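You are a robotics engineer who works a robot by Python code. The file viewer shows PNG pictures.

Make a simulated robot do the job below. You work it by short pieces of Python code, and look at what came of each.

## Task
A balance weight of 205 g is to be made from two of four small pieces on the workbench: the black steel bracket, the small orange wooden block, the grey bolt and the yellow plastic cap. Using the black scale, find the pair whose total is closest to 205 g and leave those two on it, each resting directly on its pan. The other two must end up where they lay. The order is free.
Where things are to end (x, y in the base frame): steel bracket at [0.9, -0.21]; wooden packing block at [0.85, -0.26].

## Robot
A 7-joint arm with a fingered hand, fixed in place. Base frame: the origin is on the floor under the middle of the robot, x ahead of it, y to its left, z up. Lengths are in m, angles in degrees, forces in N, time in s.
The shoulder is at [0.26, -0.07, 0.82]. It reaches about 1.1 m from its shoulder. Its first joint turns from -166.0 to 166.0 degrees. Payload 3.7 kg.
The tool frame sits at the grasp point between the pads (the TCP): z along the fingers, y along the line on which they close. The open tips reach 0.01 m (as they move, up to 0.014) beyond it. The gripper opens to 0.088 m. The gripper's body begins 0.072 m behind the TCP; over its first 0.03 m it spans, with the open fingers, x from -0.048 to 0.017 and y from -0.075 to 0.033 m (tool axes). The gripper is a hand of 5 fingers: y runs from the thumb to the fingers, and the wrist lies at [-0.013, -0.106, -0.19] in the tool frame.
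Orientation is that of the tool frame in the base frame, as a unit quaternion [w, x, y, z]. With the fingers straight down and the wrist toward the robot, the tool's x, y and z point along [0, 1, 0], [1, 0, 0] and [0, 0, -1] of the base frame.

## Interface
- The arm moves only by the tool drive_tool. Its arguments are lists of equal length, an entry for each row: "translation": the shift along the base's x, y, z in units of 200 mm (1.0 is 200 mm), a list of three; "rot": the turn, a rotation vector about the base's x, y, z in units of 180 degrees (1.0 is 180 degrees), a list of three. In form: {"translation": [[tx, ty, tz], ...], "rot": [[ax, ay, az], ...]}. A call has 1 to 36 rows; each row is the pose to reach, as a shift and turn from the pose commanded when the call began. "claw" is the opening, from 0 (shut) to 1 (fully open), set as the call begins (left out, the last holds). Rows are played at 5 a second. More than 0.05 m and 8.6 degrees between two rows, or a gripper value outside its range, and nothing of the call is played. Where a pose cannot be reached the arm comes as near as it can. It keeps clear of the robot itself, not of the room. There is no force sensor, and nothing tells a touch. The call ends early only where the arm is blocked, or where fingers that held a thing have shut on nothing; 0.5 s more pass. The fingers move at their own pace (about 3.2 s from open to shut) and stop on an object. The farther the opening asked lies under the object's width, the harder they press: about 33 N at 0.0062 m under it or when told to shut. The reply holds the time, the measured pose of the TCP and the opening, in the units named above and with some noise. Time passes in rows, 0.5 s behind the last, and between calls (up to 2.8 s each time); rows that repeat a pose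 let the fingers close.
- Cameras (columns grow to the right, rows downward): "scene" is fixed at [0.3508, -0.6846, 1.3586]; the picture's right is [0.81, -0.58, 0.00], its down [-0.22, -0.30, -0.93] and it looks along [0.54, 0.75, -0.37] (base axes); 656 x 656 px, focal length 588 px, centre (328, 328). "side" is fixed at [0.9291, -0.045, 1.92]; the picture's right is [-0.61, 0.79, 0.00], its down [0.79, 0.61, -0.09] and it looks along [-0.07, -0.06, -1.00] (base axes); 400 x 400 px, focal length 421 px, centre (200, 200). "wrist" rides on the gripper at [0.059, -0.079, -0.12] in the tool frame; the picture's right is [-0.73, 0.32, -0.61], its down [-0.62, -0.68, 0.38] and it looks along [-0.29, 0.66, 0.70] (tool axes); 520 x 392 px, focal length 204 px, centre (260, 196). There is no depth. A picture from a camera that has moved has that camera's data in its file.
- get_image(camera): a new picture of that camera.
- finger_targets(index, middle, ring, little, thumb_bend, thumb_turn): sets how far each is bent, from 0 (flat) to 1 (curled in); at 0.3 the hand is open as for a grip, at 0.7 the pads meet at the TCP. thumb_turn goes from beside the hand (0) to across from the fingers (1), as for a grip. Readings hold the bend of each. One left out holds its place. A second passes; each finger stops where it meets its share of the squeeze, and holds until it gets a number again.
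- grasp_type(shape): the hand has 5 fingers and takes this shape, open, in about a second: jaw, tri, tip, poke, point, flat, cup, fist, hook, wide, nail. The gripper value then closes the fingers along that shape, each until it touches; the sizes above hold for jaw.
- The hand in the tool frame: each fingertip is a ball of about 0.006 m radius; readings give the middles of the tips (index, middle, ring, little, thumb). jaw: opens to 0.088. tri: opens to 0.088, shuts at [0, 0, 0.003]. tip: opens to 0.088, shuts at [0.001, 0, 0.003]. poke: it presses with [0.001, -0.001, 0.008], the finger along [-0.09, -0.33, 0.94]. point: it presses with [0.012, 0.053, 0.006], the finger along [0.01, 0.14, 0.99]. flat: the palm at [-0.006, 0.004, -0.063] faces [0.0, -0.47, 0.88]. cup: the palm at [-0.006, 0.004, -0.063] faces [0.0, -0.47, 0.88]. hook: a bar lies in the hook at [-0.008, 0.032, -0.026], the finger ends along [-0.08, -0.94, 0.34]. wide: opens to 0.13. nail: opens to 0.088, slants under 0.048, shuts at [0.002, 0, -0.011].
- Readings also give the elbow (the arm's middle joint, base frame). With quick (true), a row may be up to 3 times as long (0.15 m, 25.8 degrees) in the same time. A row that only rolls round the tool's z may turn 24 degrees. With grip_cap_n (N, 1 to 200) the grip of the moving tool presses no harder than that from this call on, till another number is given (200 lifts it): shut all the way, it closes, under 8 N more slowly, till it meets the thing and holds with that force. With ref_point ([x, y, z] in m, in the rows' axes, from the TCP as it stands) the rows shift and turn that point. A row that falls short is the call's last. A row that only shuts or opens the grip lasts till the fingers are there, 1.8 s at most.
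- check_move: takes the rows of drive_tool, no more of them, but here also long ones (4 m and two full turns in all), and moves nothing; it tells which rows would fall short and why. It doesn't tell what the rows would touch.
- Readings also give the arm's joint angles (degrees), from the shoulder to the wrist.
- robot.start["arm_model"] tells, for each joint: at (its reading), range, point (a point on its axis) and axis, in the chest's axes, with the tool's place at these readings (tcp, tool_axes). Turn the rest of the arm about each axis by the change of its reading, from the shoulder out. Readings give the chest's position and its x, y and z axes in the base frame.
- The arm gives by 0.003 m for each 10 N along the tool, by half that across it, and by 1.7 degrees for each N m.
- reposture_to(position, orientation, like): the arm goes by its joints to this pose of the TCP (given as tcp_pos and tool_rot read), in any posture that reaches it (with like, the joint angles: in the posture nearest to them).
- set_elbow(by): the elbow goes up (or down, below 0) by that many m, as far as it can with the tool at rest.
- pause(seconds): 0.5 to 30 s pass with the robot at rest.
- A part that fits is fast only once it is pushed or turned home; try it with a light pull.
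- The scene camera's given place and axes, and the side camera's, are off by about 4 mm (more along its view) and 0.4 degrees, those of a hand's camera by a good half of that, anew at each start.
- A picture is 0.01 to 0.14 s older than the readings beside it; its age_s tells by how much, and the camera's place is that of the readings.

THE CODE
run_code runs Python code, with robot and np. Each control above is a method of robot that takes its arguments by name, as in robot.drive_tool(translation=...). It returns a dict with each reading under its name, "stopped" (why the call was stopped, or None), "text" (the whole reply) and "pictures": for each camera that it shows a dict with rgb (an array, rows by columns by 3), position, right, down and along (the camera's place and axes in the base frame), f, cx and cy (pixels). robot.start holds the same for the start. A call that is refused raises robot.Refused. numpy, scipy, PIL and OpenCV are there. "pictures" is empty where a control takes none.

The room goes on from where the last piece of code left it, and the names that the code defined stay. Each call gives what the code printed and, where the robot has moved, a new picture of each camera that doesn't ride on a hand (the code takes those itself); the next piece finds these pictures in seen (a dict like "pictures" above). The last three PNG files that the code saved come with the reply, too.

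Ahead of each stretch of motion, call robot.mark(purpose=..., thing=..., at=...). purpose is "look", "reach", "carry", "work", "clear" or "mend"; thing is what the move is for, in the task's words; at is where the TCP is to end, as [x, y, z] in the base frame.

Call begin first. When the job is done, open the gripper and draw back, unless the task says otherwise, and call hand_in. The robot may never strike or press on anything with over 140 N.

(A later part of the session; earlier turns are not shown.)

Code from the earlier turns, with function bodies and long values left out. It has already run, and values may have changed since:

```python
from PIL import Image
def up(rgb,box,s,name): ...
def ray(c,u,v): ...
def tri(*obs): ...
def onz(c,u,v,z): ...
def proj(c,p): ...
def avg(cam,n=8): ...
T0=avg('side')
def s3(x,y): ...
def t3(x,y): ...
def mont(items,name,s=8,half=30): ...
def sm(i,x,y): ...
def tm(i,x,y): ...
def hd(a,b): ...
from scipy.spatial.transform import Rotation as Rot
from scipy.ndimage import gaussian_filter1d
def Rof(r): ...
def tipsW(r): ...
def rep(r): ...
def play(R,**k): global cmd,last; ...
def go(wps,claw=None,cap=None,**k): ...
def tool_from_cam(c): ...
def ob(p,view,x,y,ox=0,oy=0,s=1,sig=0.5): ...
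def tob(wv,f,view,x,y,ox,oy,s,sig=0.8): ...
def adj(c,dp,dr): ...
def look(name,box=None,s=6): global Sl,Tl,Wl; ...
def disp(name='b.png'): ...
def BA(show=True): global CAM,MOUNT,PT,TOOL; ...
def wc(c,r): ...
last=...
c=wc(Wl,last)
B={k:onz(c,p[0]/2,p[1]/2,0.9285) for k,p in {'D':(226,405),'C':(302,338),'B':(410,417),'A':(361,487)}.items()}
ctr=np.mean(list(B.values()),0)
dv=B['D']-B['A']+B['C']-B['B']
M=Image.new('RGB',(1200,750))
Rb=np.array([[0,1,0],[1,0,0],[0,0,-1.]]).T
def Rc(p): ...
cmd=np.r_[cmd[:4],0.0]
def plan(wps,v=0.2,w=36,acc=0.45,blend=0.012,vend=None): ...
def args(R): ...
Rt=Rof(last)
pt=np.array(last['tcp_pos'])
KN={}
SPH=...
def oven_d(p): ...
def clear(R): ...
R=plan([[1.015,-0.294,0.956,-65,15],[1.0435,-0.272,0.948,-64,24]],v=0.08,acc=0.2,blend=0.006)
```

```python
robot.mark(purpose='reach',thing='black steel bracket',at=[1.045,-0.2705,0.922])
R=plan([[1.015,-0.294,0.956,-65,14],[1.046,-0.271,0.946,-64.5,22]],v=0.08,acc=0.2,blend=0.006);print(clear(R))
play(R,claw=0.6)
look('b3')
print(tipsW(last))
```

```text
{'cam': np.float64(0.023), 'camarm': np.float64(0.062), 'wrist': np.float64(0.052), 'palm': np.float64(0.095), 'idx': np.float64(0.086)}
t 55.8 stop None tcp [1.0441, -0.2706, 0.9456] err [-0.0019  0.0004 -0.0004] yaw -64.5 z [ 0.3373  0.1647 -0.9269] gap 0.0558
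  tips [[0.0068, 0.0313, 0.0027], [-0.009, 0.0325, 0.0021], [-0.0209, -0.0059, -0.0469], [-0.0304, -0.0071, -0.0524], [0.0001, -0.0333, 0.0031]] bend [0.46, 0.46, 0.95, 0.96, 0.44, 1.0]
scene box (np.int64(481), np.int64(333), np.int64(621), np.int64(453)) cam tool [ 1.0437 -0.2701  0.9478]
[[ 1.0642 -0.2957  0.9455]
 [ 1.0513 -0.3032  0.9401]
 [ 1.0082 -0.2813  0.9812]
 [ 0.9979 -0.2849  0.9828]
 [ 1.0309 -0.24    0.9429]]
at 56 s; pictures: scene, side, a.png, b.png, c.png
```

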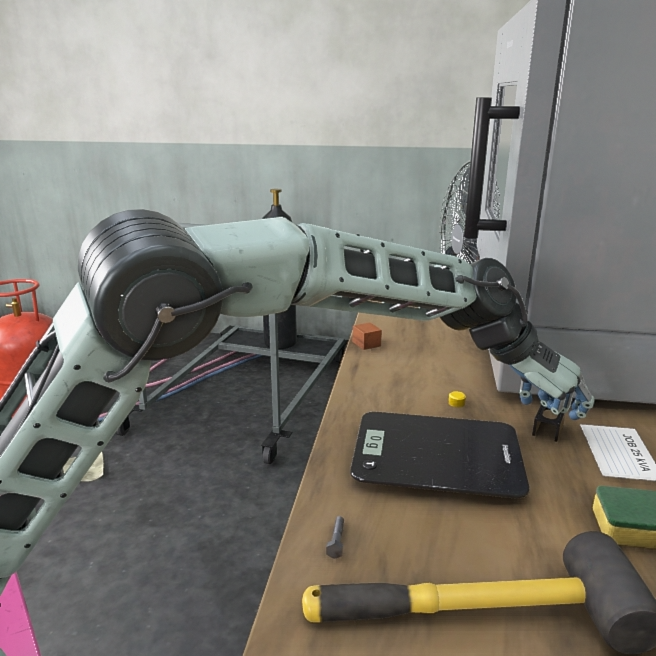

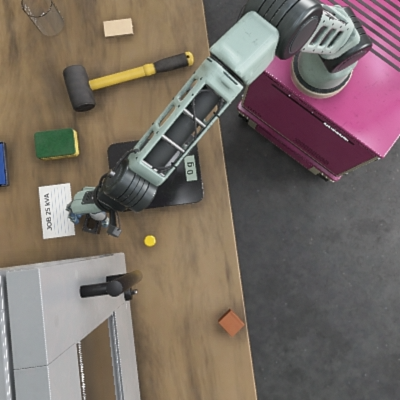

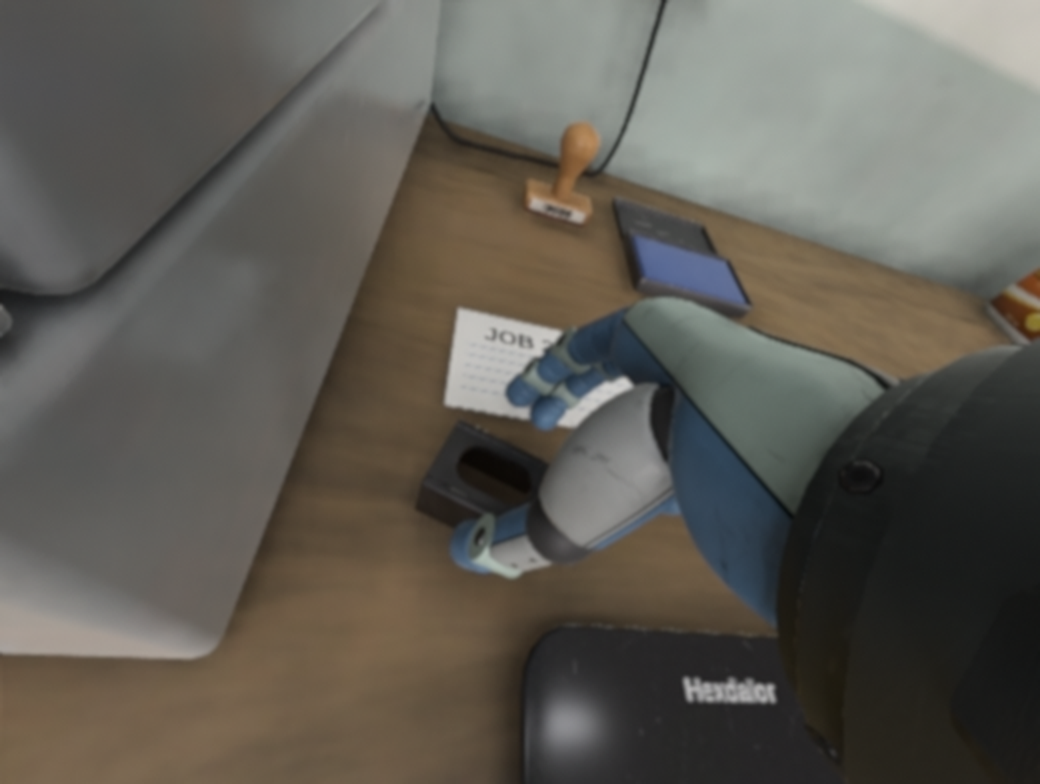

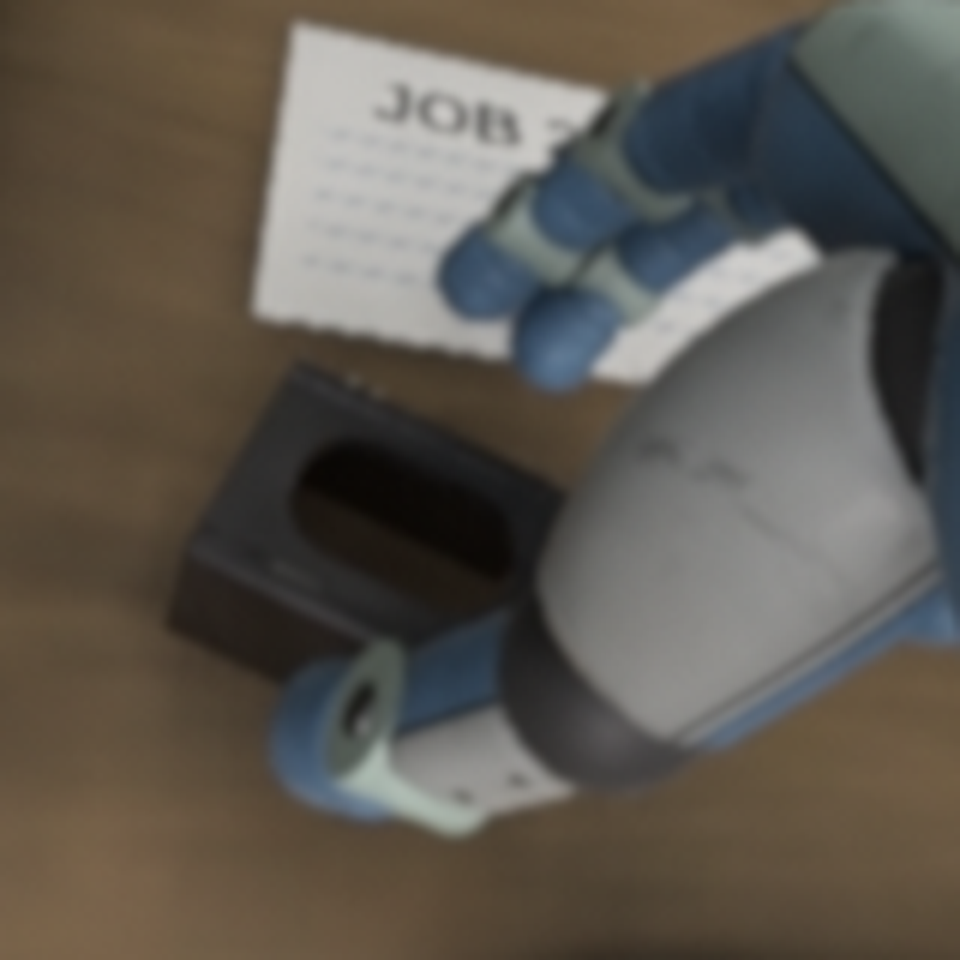

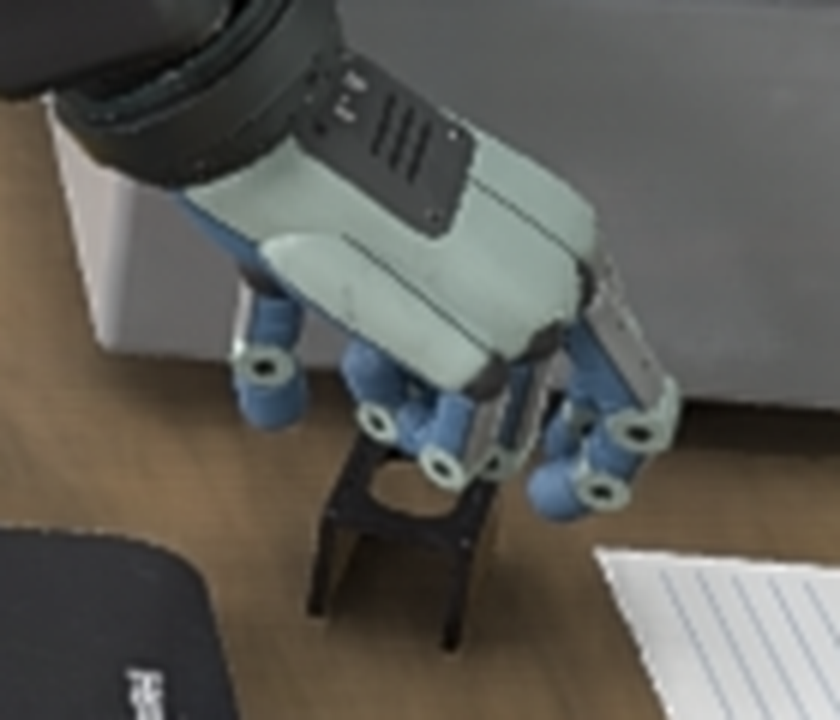

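```python
c=wc(Wl,last);print(onz(c,180+186/6,150+548/6,0.928),onz(c,180+297/6,150+360/6,0.928))
go([[1.046,-0.271,0.921,-64.5,22]],v=0.06,acc=0.15)
if not last['stopped'] and abs(last['tcp_pos'][2]-0.922)<0.003:
    play([cmd.copy()],claw=0,grip_cap_n=15)
brPick=last
look('b4');print(tipsW(last))
```

```text
[ 1.0631 -0.245   0.928 ] [ 1.0773 -0.2756  0.928 ]
t 57.1 stop None tcp [1.044, -0.2707, 0.9211] err [-0.002   0.0003  0.0001] yaw -64.5 z [ 0.3378  0.1628 -0.927 ] gap 0.0558
  tips [[0.0068, 0.0313, 0.0027], [-0.009, 0.0325, 0.0021], [-0.0209, -0.0059, -0.0469], [-0.0304, -0.0071, -0.0524], [0.0001, -0.0333, 0.0031]] bend [0.46, 0.46, 0.95, 0.96, 0.44, 1.0]
t 59.8 stop None tcp [1.044, -0.2707, 0.9208] err [-0.002   0.0003 -0.0002] yaw -64.5 z [ 0.3378  0.1628 -0.927 ] gap 0.0275
  tips [[0.0073, 0.0193, 0.004], [-0.0068, 0.0192, 0.003], [-0.0215, -0.0058, -0.053], [-0.0302, -0.0068, -0.0585], [0.0, -0.0219, 0.0026]] bend [0.57, 0.58, 1.0, 1.0, 0.55, 1.0]
scene box (np.int64(479), np.int64(348), np.int64(619), np.int64(468)) cam tool [ 1.0445 -0.2702  0.9224]
[[ 1.0598 -0.2846  0.9198]
 [ 1.0476 -0.2903  0.9154]
 [ 1.0056 -0.2826  0.9619]
 [ 0.996  -0.2861  0.9637]
 [ 1.0355 -0.2505  0.9184]]
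at 60 s; pictures: scene, side, a.png, b.png, c.png
```

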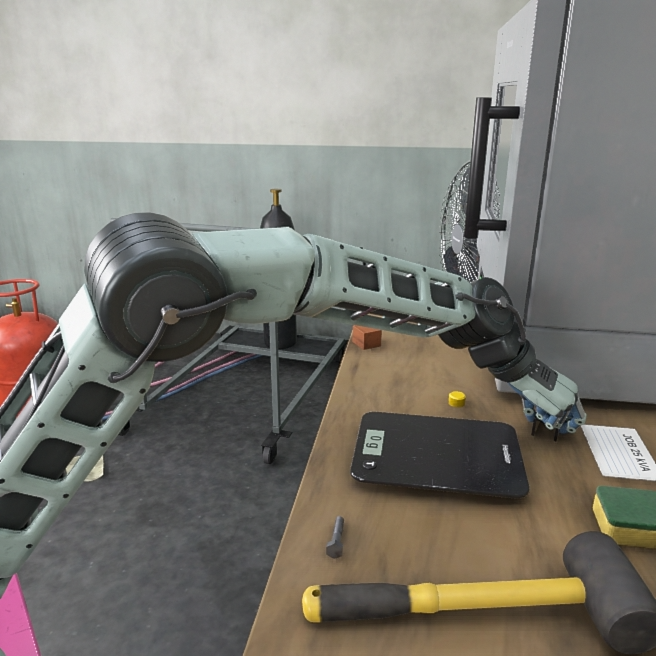

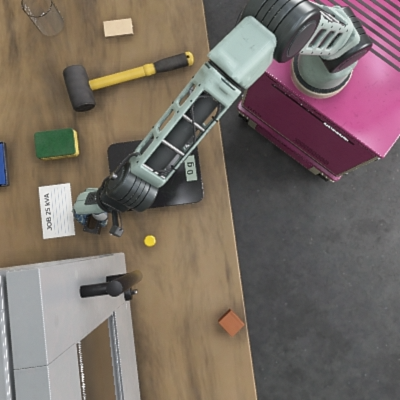

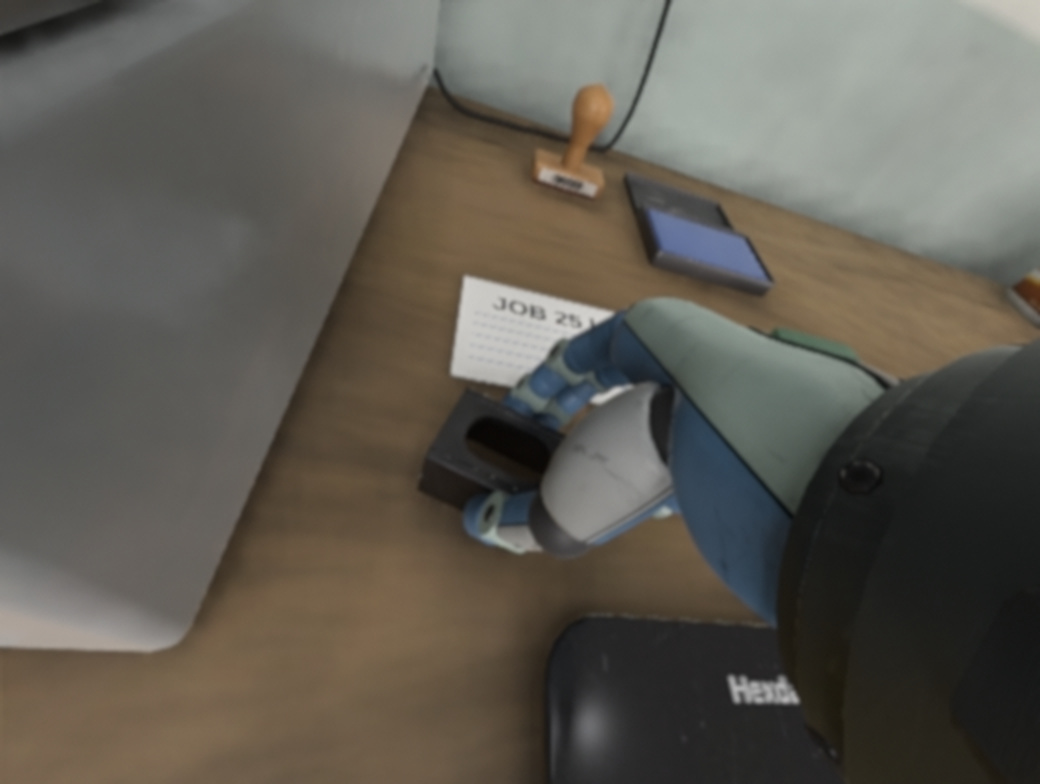

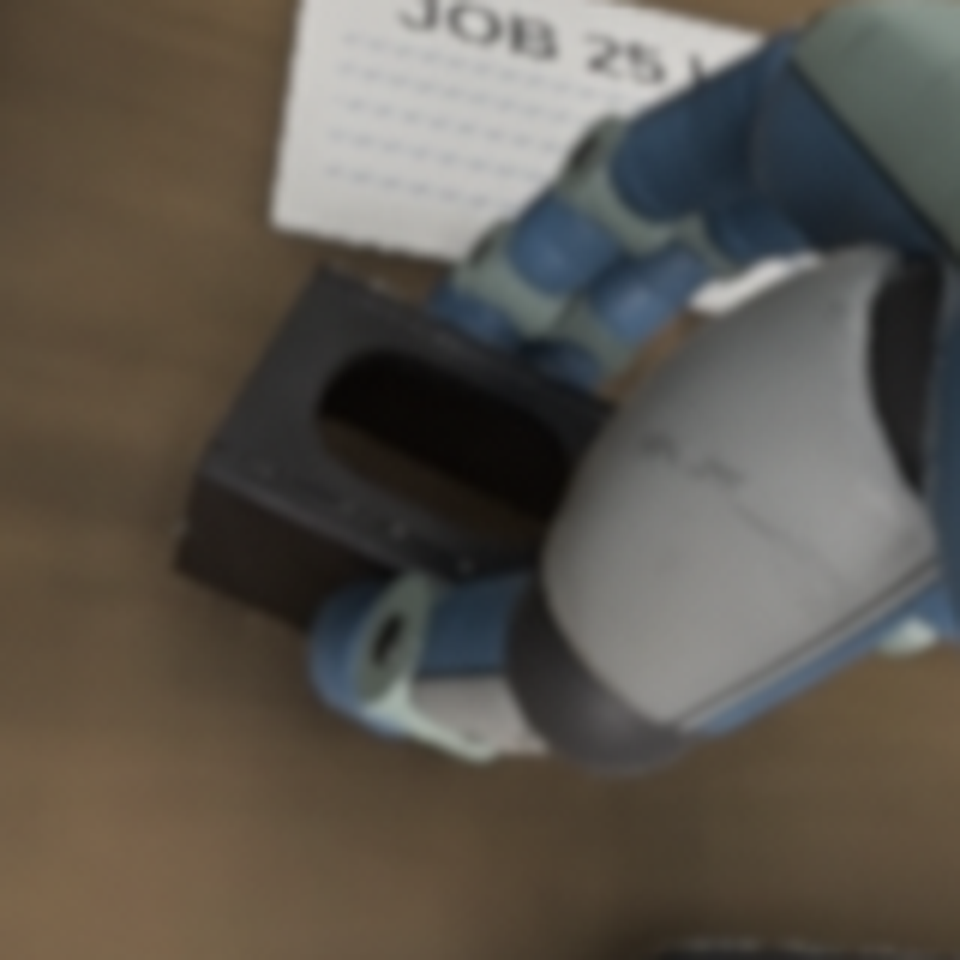

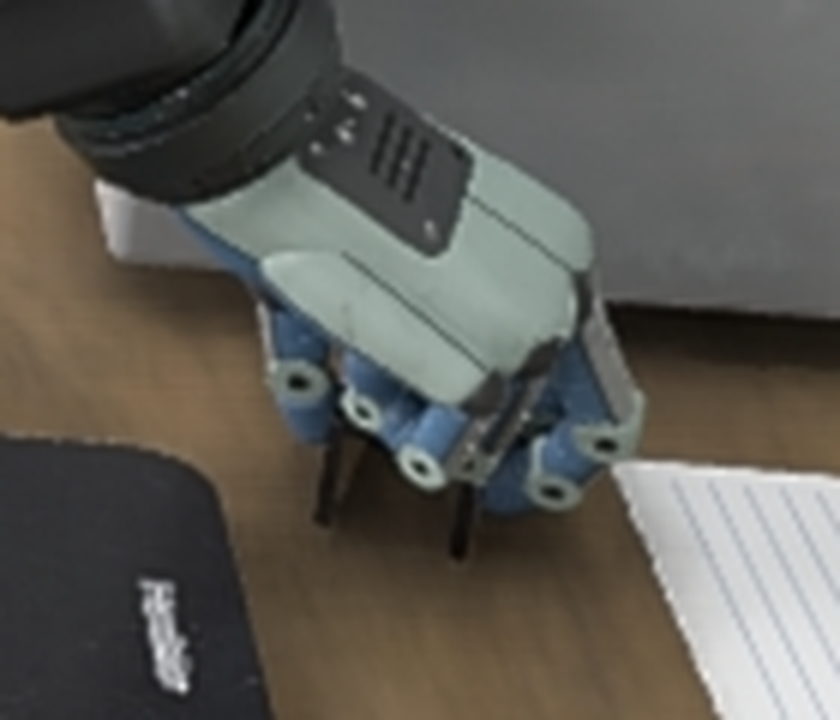

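```python
robot.mark(purpose='carry',thing='black steel bracket',at=[0.898,-0.21,0.938])
go([[1.045,-0.271,0.94,-64.5,22],[1.034,-0.271,0.957,-64.5,22]],v=0.08,acc=0.15,vend=0.3,blend=0.005)
look('b5')
```

```text
t 61.4 stop None tcp [1.0339, -0.2714, 0.9585] err [-0.0001 -0.0004  0.0015] yaw -64.5 z [ 0.3373  0.1647 -0.9269] gap 0.0271
  tips [[0.008, 0.0193, 0.0037], [-0.0068, 0.0192, 0.003], [-0.0207, -0.005, -0.0551], [-0.0312, -0.0053, -0.0594], [0.0, -0.0219, 0.0026]] bend [0.57, 0.58, 1.0, 1.0, 0.55, 1.0]
scene box (np.int64(479), np.int64(327), np.int64(619), np.int64(447)) cam tool [ 1.0333 -0.2715  0.961 ]
at 61 s; pictures: scene, side, a.png, b.png, c.png
```

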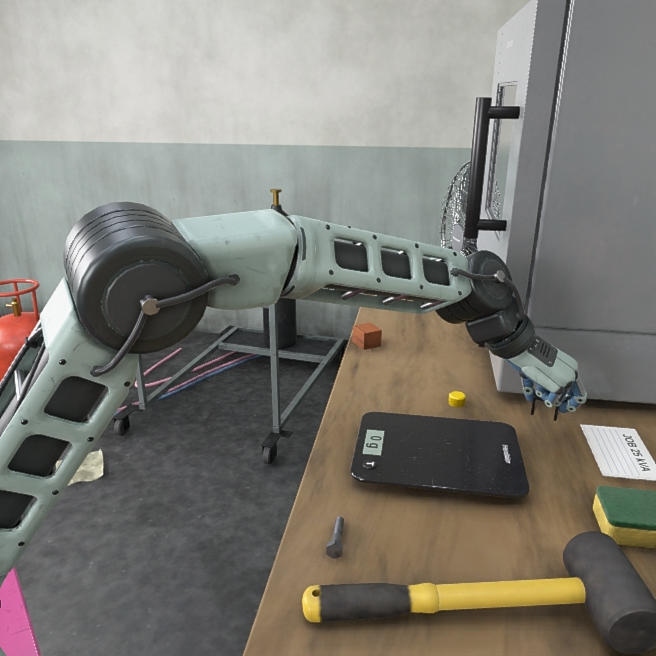

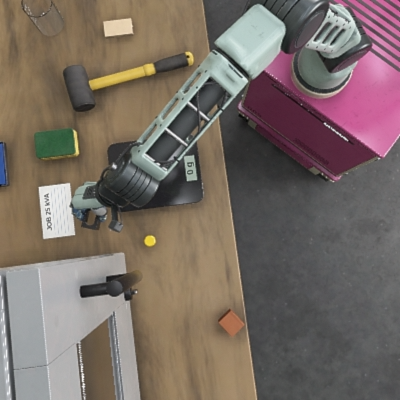

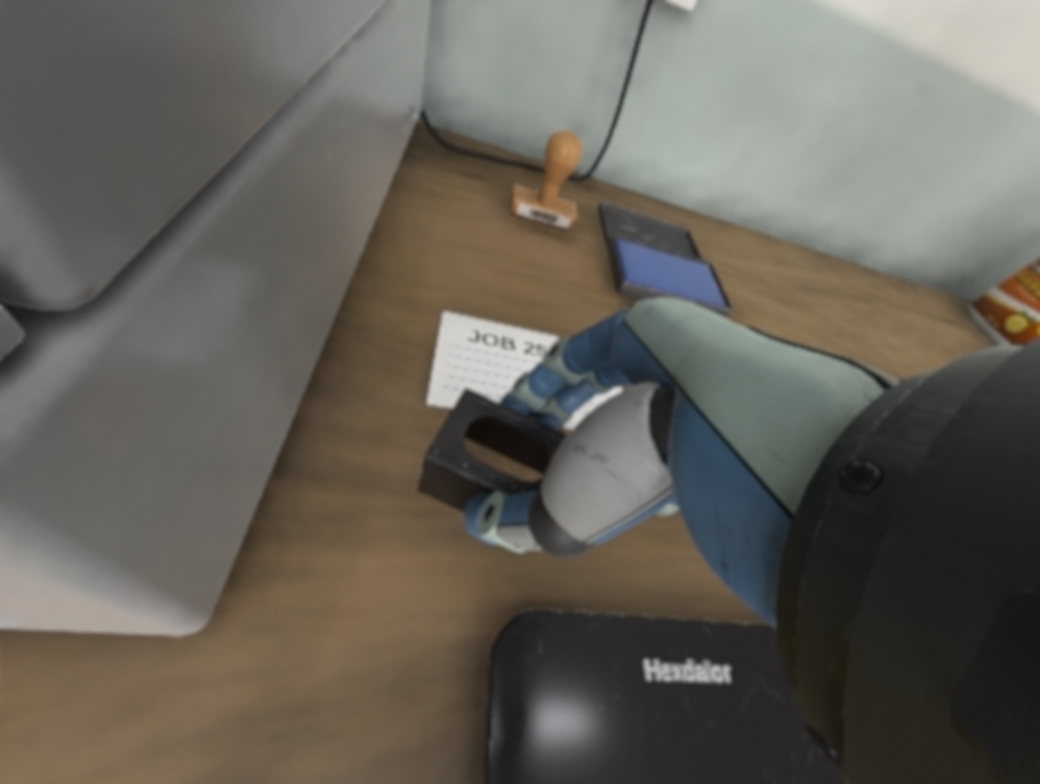

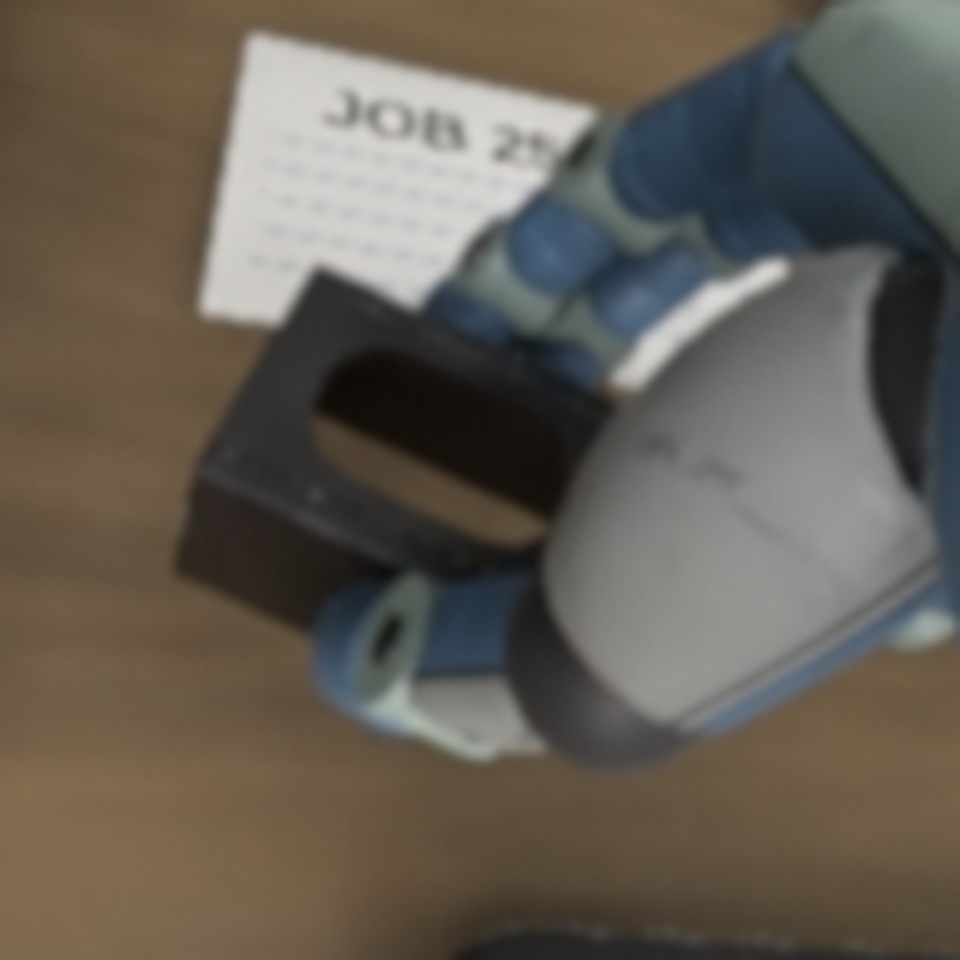

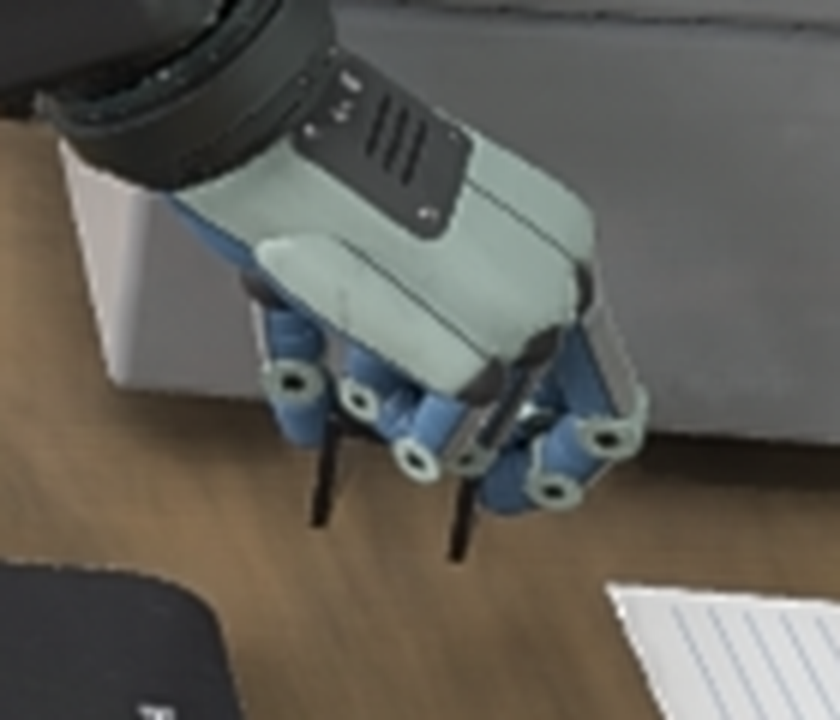

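```python
R=plan([[0.98,-0.25,0.965,-61,22],[0.901,-0.2125,0.963,-55,22],[0.8987,-0.2115,0.9375,-55,22]],v=0.15,acc=0.3,vend=0.1,blend=0.008);print(clear(R))
play(R)
if last['finger_gap']>0.022 and not last['stopped'] and last['tcp_pos'][2]<0.9405:
    robot.mark(purpose='clear',thing='black steel bracket',at=[0.898,-0.211,0.98])
    play([cmd.copy()],claw=0.6)
look('b6');disp()
```

```text
{'cam': np.float64(0.039), 'camarm': np.float64(0.076), 'wrist': np.float64(0.08), 'palm': np.float64(0.106), 'idx': np.float64(0.097)}
t 64.5 stop None tcp [0.8972, -0.2117, 0.9389] err [-0.0015 -0.0002  0.0014] yaw -55.1 z [ 0.3063  0.2177 -0.9267] gap 0.0266
  tips [[0.0071, 0.0183, 0.0039], [-0.0071, 0.0192, 0.0027], [-0.0211, -0.0038, -0.0547], [-0.0309, -0.0051, -0.0601], [0.0019, -0.023, 0.0029]] bend [0.57, 0.58, 1.0, 1.0, 0.55, 1.0]
t 66.0 stop None tcp [0.8974, -0.2116, 0.9384] err [-0.0013 -0.0001  0.0009] yaw -55.1 z [ 0.3063  0.2177 -0.9267] gap 0.0559
  tips [[0.0065, 0.0318, 0.0044], [-0.0068, 0.0322, 0.0031], [-0.0211, -0.0058, -0.0477], [-0.0313, -0.0064, -0.0554], [0.0006, -0.0338, 0.0028]] bend [0.46, 0.46, 0.96, 0.99, 0.44, 1.0]
scene box (np.int64(379), np.int64(351), np.int64(519), np.int64(471)) cam tool [ 0.8975 -0.2104  0.939 ]
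at 66 s; pictures: scene, side, a.png, c.png, b.png
```

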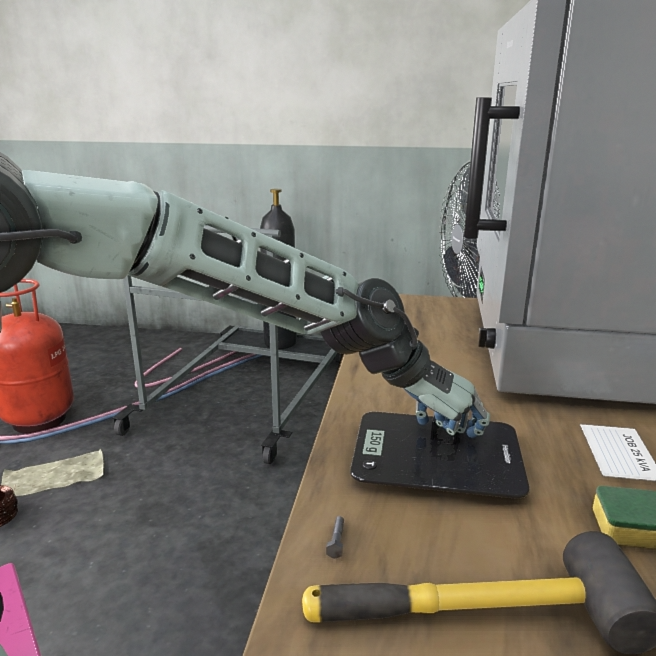

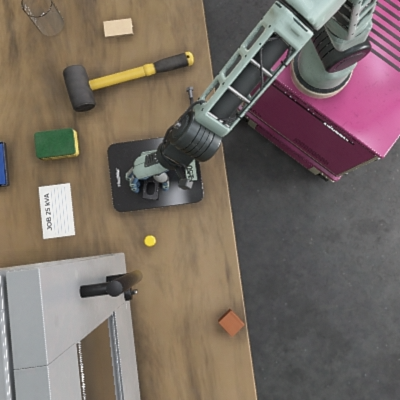

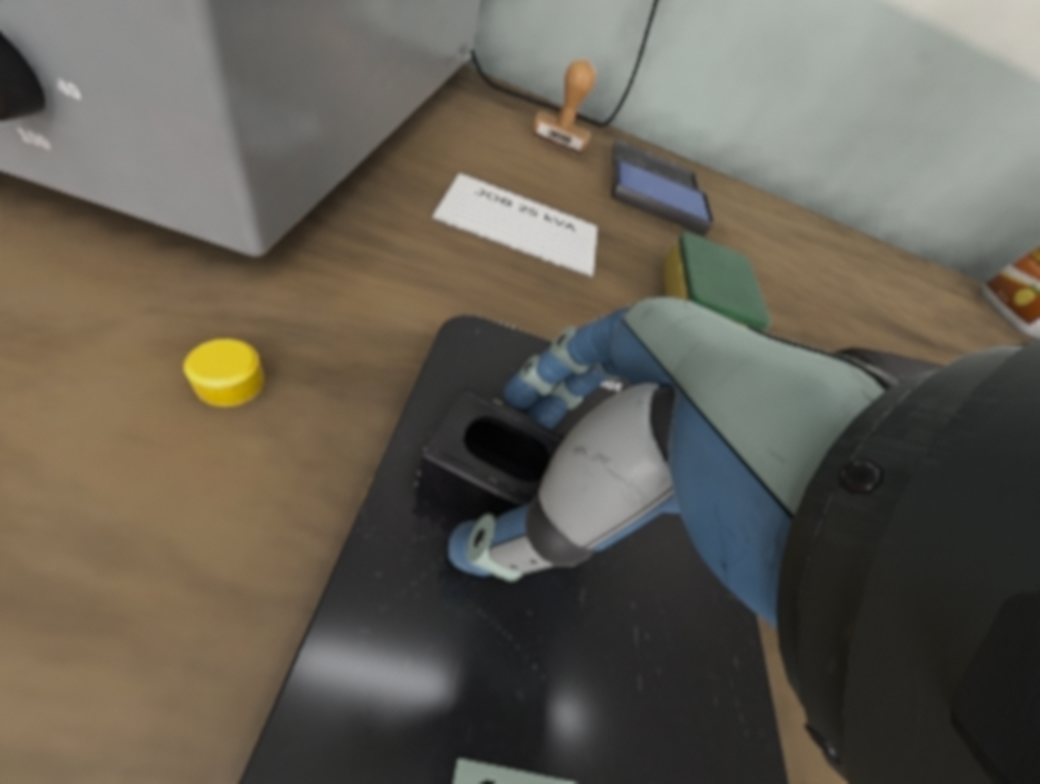

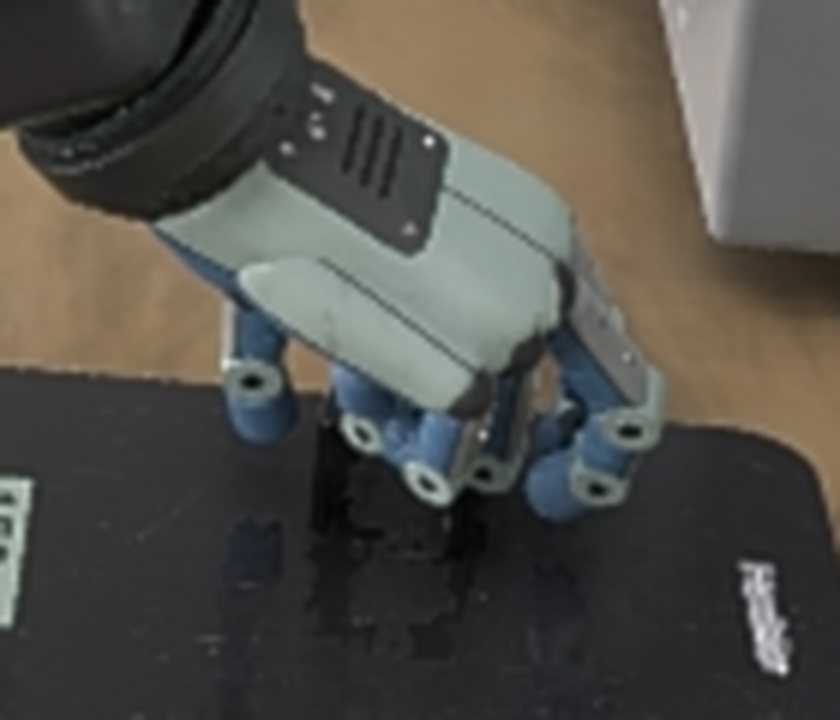

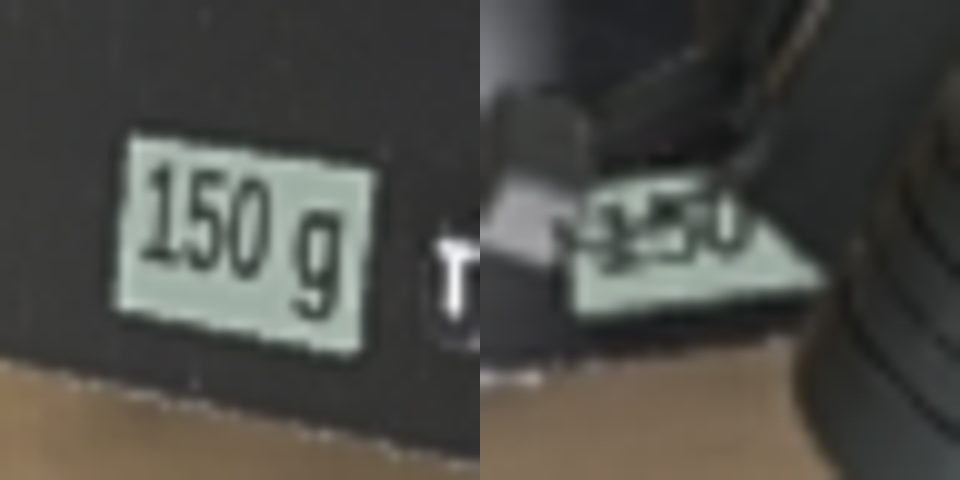

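```python
robot.mark(purpose='reach',thing='small orange wooden block',at=[1.032,0.131,0.92])
R=plan([[0.898,-0.2115,0.98,-55,22],[0.935,-0.04,0.99,-32,8],[1.02,0.118,0.98,-10,0],[1.034,0.131,0.956,-8.7,0]],v=0.2,acc=0.3,vend=0.2,blend=0.01)
print(len(R),clear(R));t=robot.check_move(**args(R))['text'];print(t)
if 'every row' in t and min(clear(R).values())>0.03:
    play(R,claw=0.7)
look('k1');disp()
```

```text
15 {'cam': np.float64(0.146), 'camarm': np.float64(0.161), 'wrist': np.float64(0.137), 'palm': np.float64(0.102), 'idx': np.float64(0.1)}
every row is in reach
fingertips at the last pose, as now bent (base frame): [[1.065, 0.134, 0.953], [1.063, 0.12, 0.954], [1.023, 0.112, 1.004], [1.021, 0.102, 1.012], [0.999, 0.137, 0.954]]
t 69.7 stop None tcp [1.0346, 0.1314, 0.9572] err [0.0006 0.0004 0.0012] yaw -8.9 z [-0.003  -0.0026 -1.    ] gap 0.0646
  tips [[0.0082, 0.0359, 0.0037], [-0.0072, 0.0366, 0.003], [-0.0211, -0.0058, -0.0477], [-0.0297, -0.0071, -0.0525], [0.0007, -0.0381, 0.0024]] bend [0.42, 0.42, 0.95, 0.97, 0.41, 0.99]
scene box (np.int64(298), np.int64(245), np.int64(438), np.int64(365)) cam tool [1.0346 0.1315 0.9567]
at 70 s; pictures: scene, side, a.png, c.png, b.png
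```

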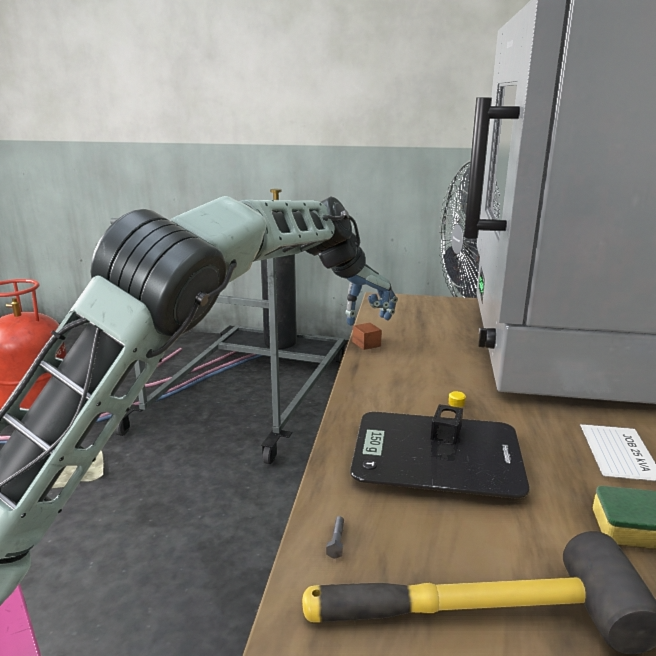

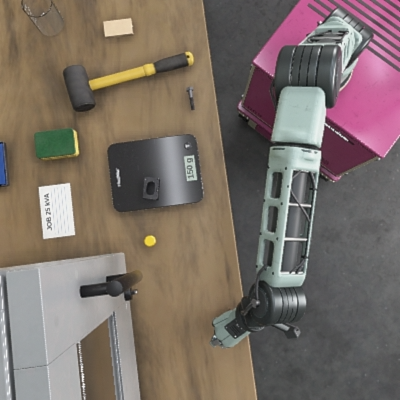

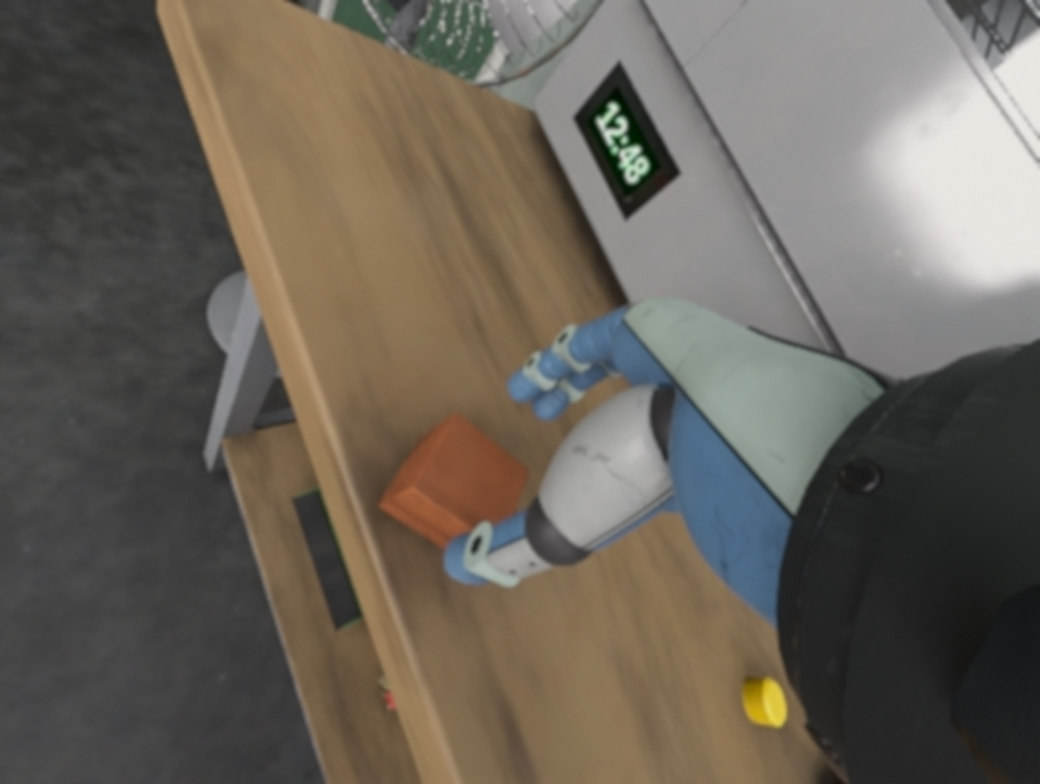

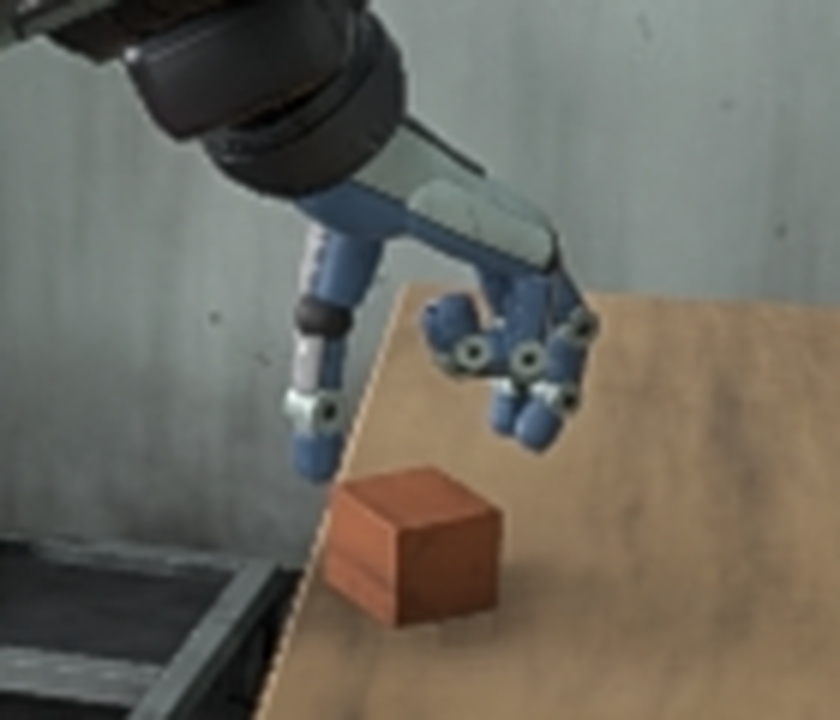

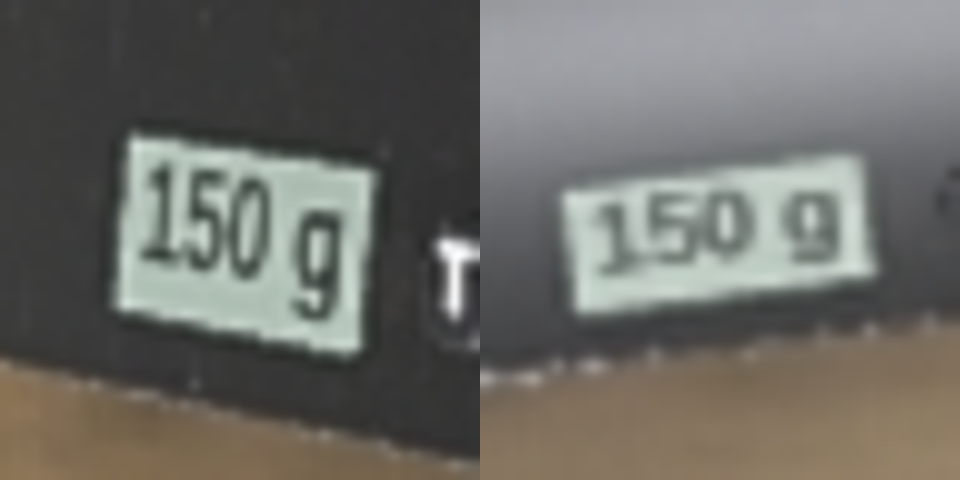

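```python
c=wc(Wl,last);dd=[]
for k,p in {'blkC':(459,414),'blkB':(530,469),'blkD':(411,484)}.items():
    q=onz(c,p[0]/2,p[1]/2,0.933);print(k,q,PT[k]);dd.append(q-PT[k])
bc=np.mean([PT['blk'+k] for k in 'ABCD'],0)+np.mean(dd,0);print(bc)
assert np.linalg.norm(bc[:2]-[1.032,0.1315])<0.005
go([[bc[0]+0.001,bc[1],0.921,-8.7,0]],v=0.07,acc=0.15)
if not last['stopped'] and abs(last['tcp_pos'][2]-0.922)<0.003:
    play([cmd.copy()],claw=0,grip_cap_n=10)
blkPick=last
look('k2')
```

```text
blkC [1.0559 0.1497 0.933 ] [1.0551 0.1509 0.9321]
blkB [1.0498 0.1076 0.933 ] [1.0478 0.1065 0.932 ]
blkD [1.0189 0.1578 0.933 ] [1.0157 0.1566 0.9333]
[1.0338 0.1321 0.9332]
t 71.1 stop None tcp [1.0351, 0.134, 0.9219] err [0.0003 0.0019 0.0009] yaw -8.9 z [-0.0015 -0.0013 -1.    ] gap 0.0646
  tips [[0.0082, 0.0359, 0.0037], [-0.0072, 0.0366, 0.003], [-0.0211, -0.0058, -0.0477], [-0.0297, -0.0071, -0.0525], [0.0007, -0.0381, 0.0024]] bend [0.42, 0.42, 0.95, 0.97, 0.41, 0.99]
t 73.6 stop None tcp [1.0352, 0.1339, 0.9219] err [0.0004 0.0018 0.0009] yaw -8.9 z [-0.0015 -0.0013 -1.    ] gap 0.0329
  tips [[0.0075, 0.0205, 0.0038], [-0.0066, 0.0211, 0.0029], [-0.0203, -0.0062, -0.0486], [-0.0308, -0.0058, -0.0552], [-0.0001, -0.0276, 0.0035]] bend [0.57, 0.57, 0.97, 0.99, 0.54, 1.0]
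scene box (np.int64(297), np.int64(262), np.int64(437), np.int64(382)) cam tool [1.0336 0.135  0.9222]
at 74 s; pictures: scene, side, a.png, b.png, c.png
```

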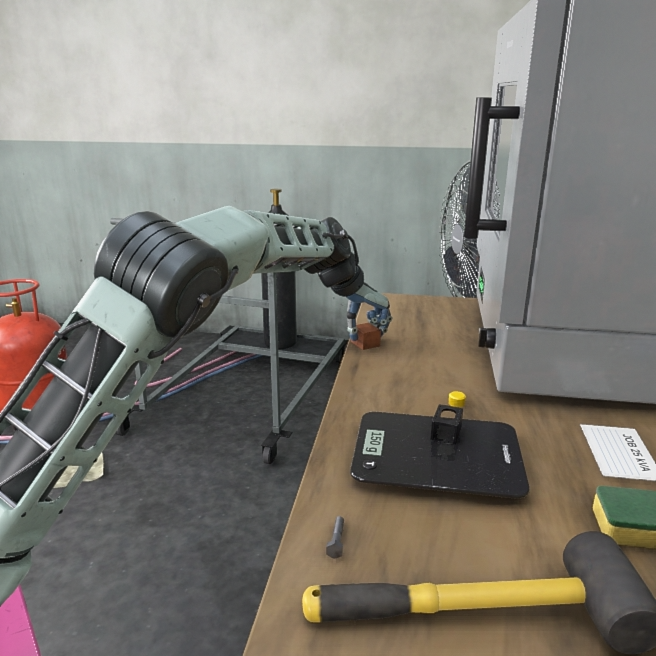

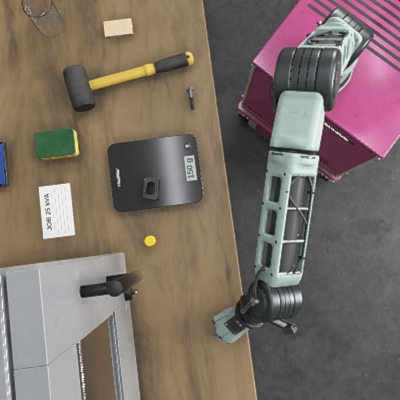

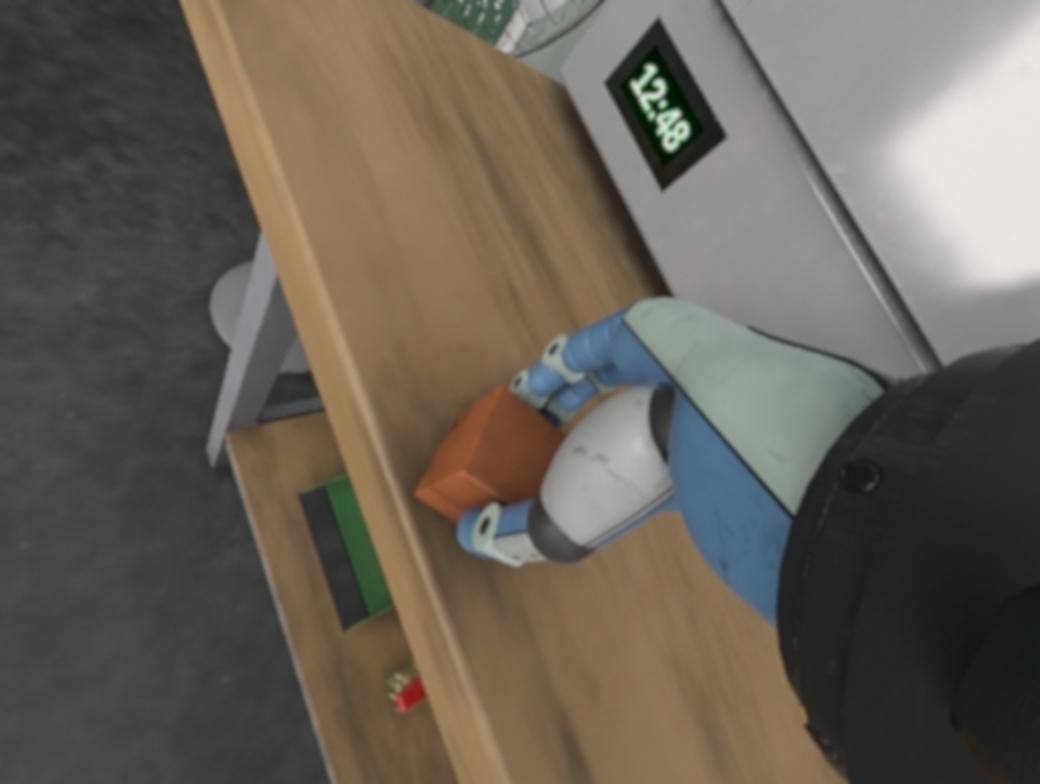

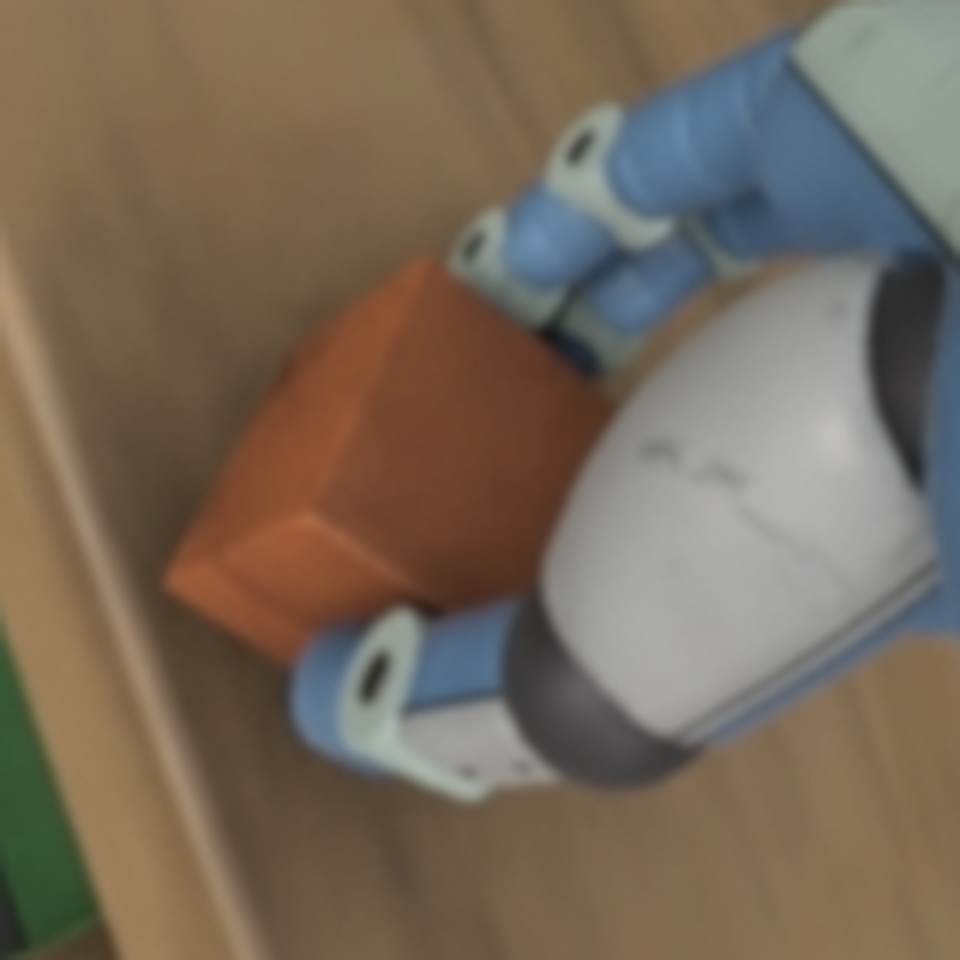

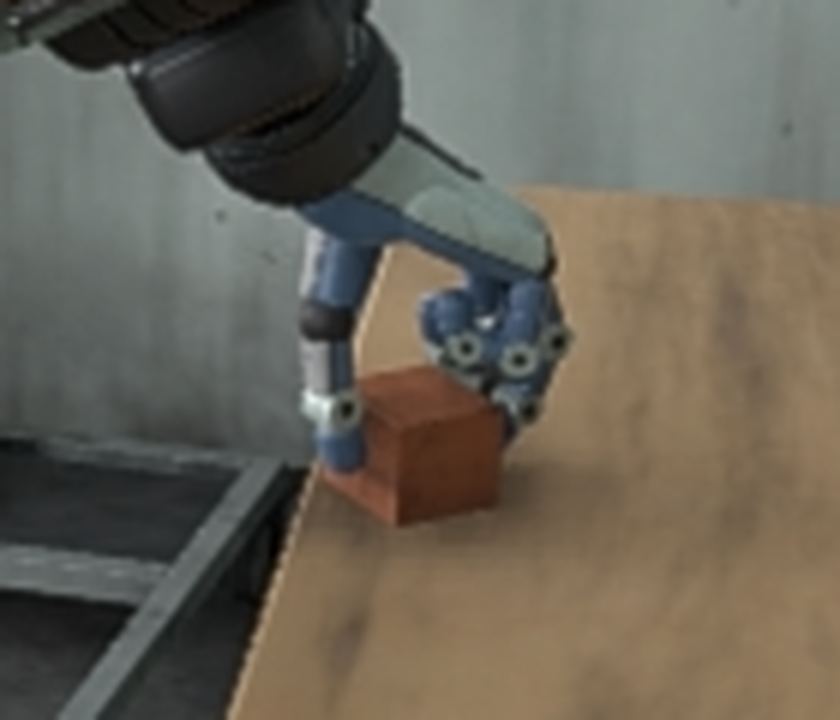

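```python
robot.mark(purpose='carry',thing='small orange wooden block',at=[0.8535,-0.26,0.939])
R=plan([[1.034,0.128,0.962,-8.7,0],[0.97,-0.01,0.992,-22,0],[0.856,-0.258,0.992,-45,0],[0.8545,-0.2603,0.938,-45,0]],v=0.18,acc=0.2,vend=0.1,blend=0.009);print(len(R),clear(R))
play(R)
look('k3');disp()
```

```text
22 {'cam': np.float64(0.149), 'camarm': np.float64(0.152), 'wrist': np.float64(0.119), 'palm': np.float64(0.088), 'idx': np.float64(0.094)}
t 78.2 stop None tcp [0.8536, -0.2586, 0.9408] err [-0.0009  0.0017  0.0028] yaw -45.0 z [-0.0008  0.0018 -1.    ] gap 0.0323
  tips [[0.0067, 0.0183, 0.0041], [-0.0082, 0.0201, 0.0042], [-0.0212, -0.0038, -0.0549], [-0.0312, -0.0057, -0.059], [-0.0001, -0.0276, 0.0035]] bend [0.58, 0.58, 1.0, 1.0, 0.52, 1.0]
scene box (np.int64(382), np.int64(376), np.int64(522), np.int64(496)) cam tool [ 0.8521 -0.2568  0.9401]
at 78 s; pictures: scene, side, a.png, c.png, b.png
```

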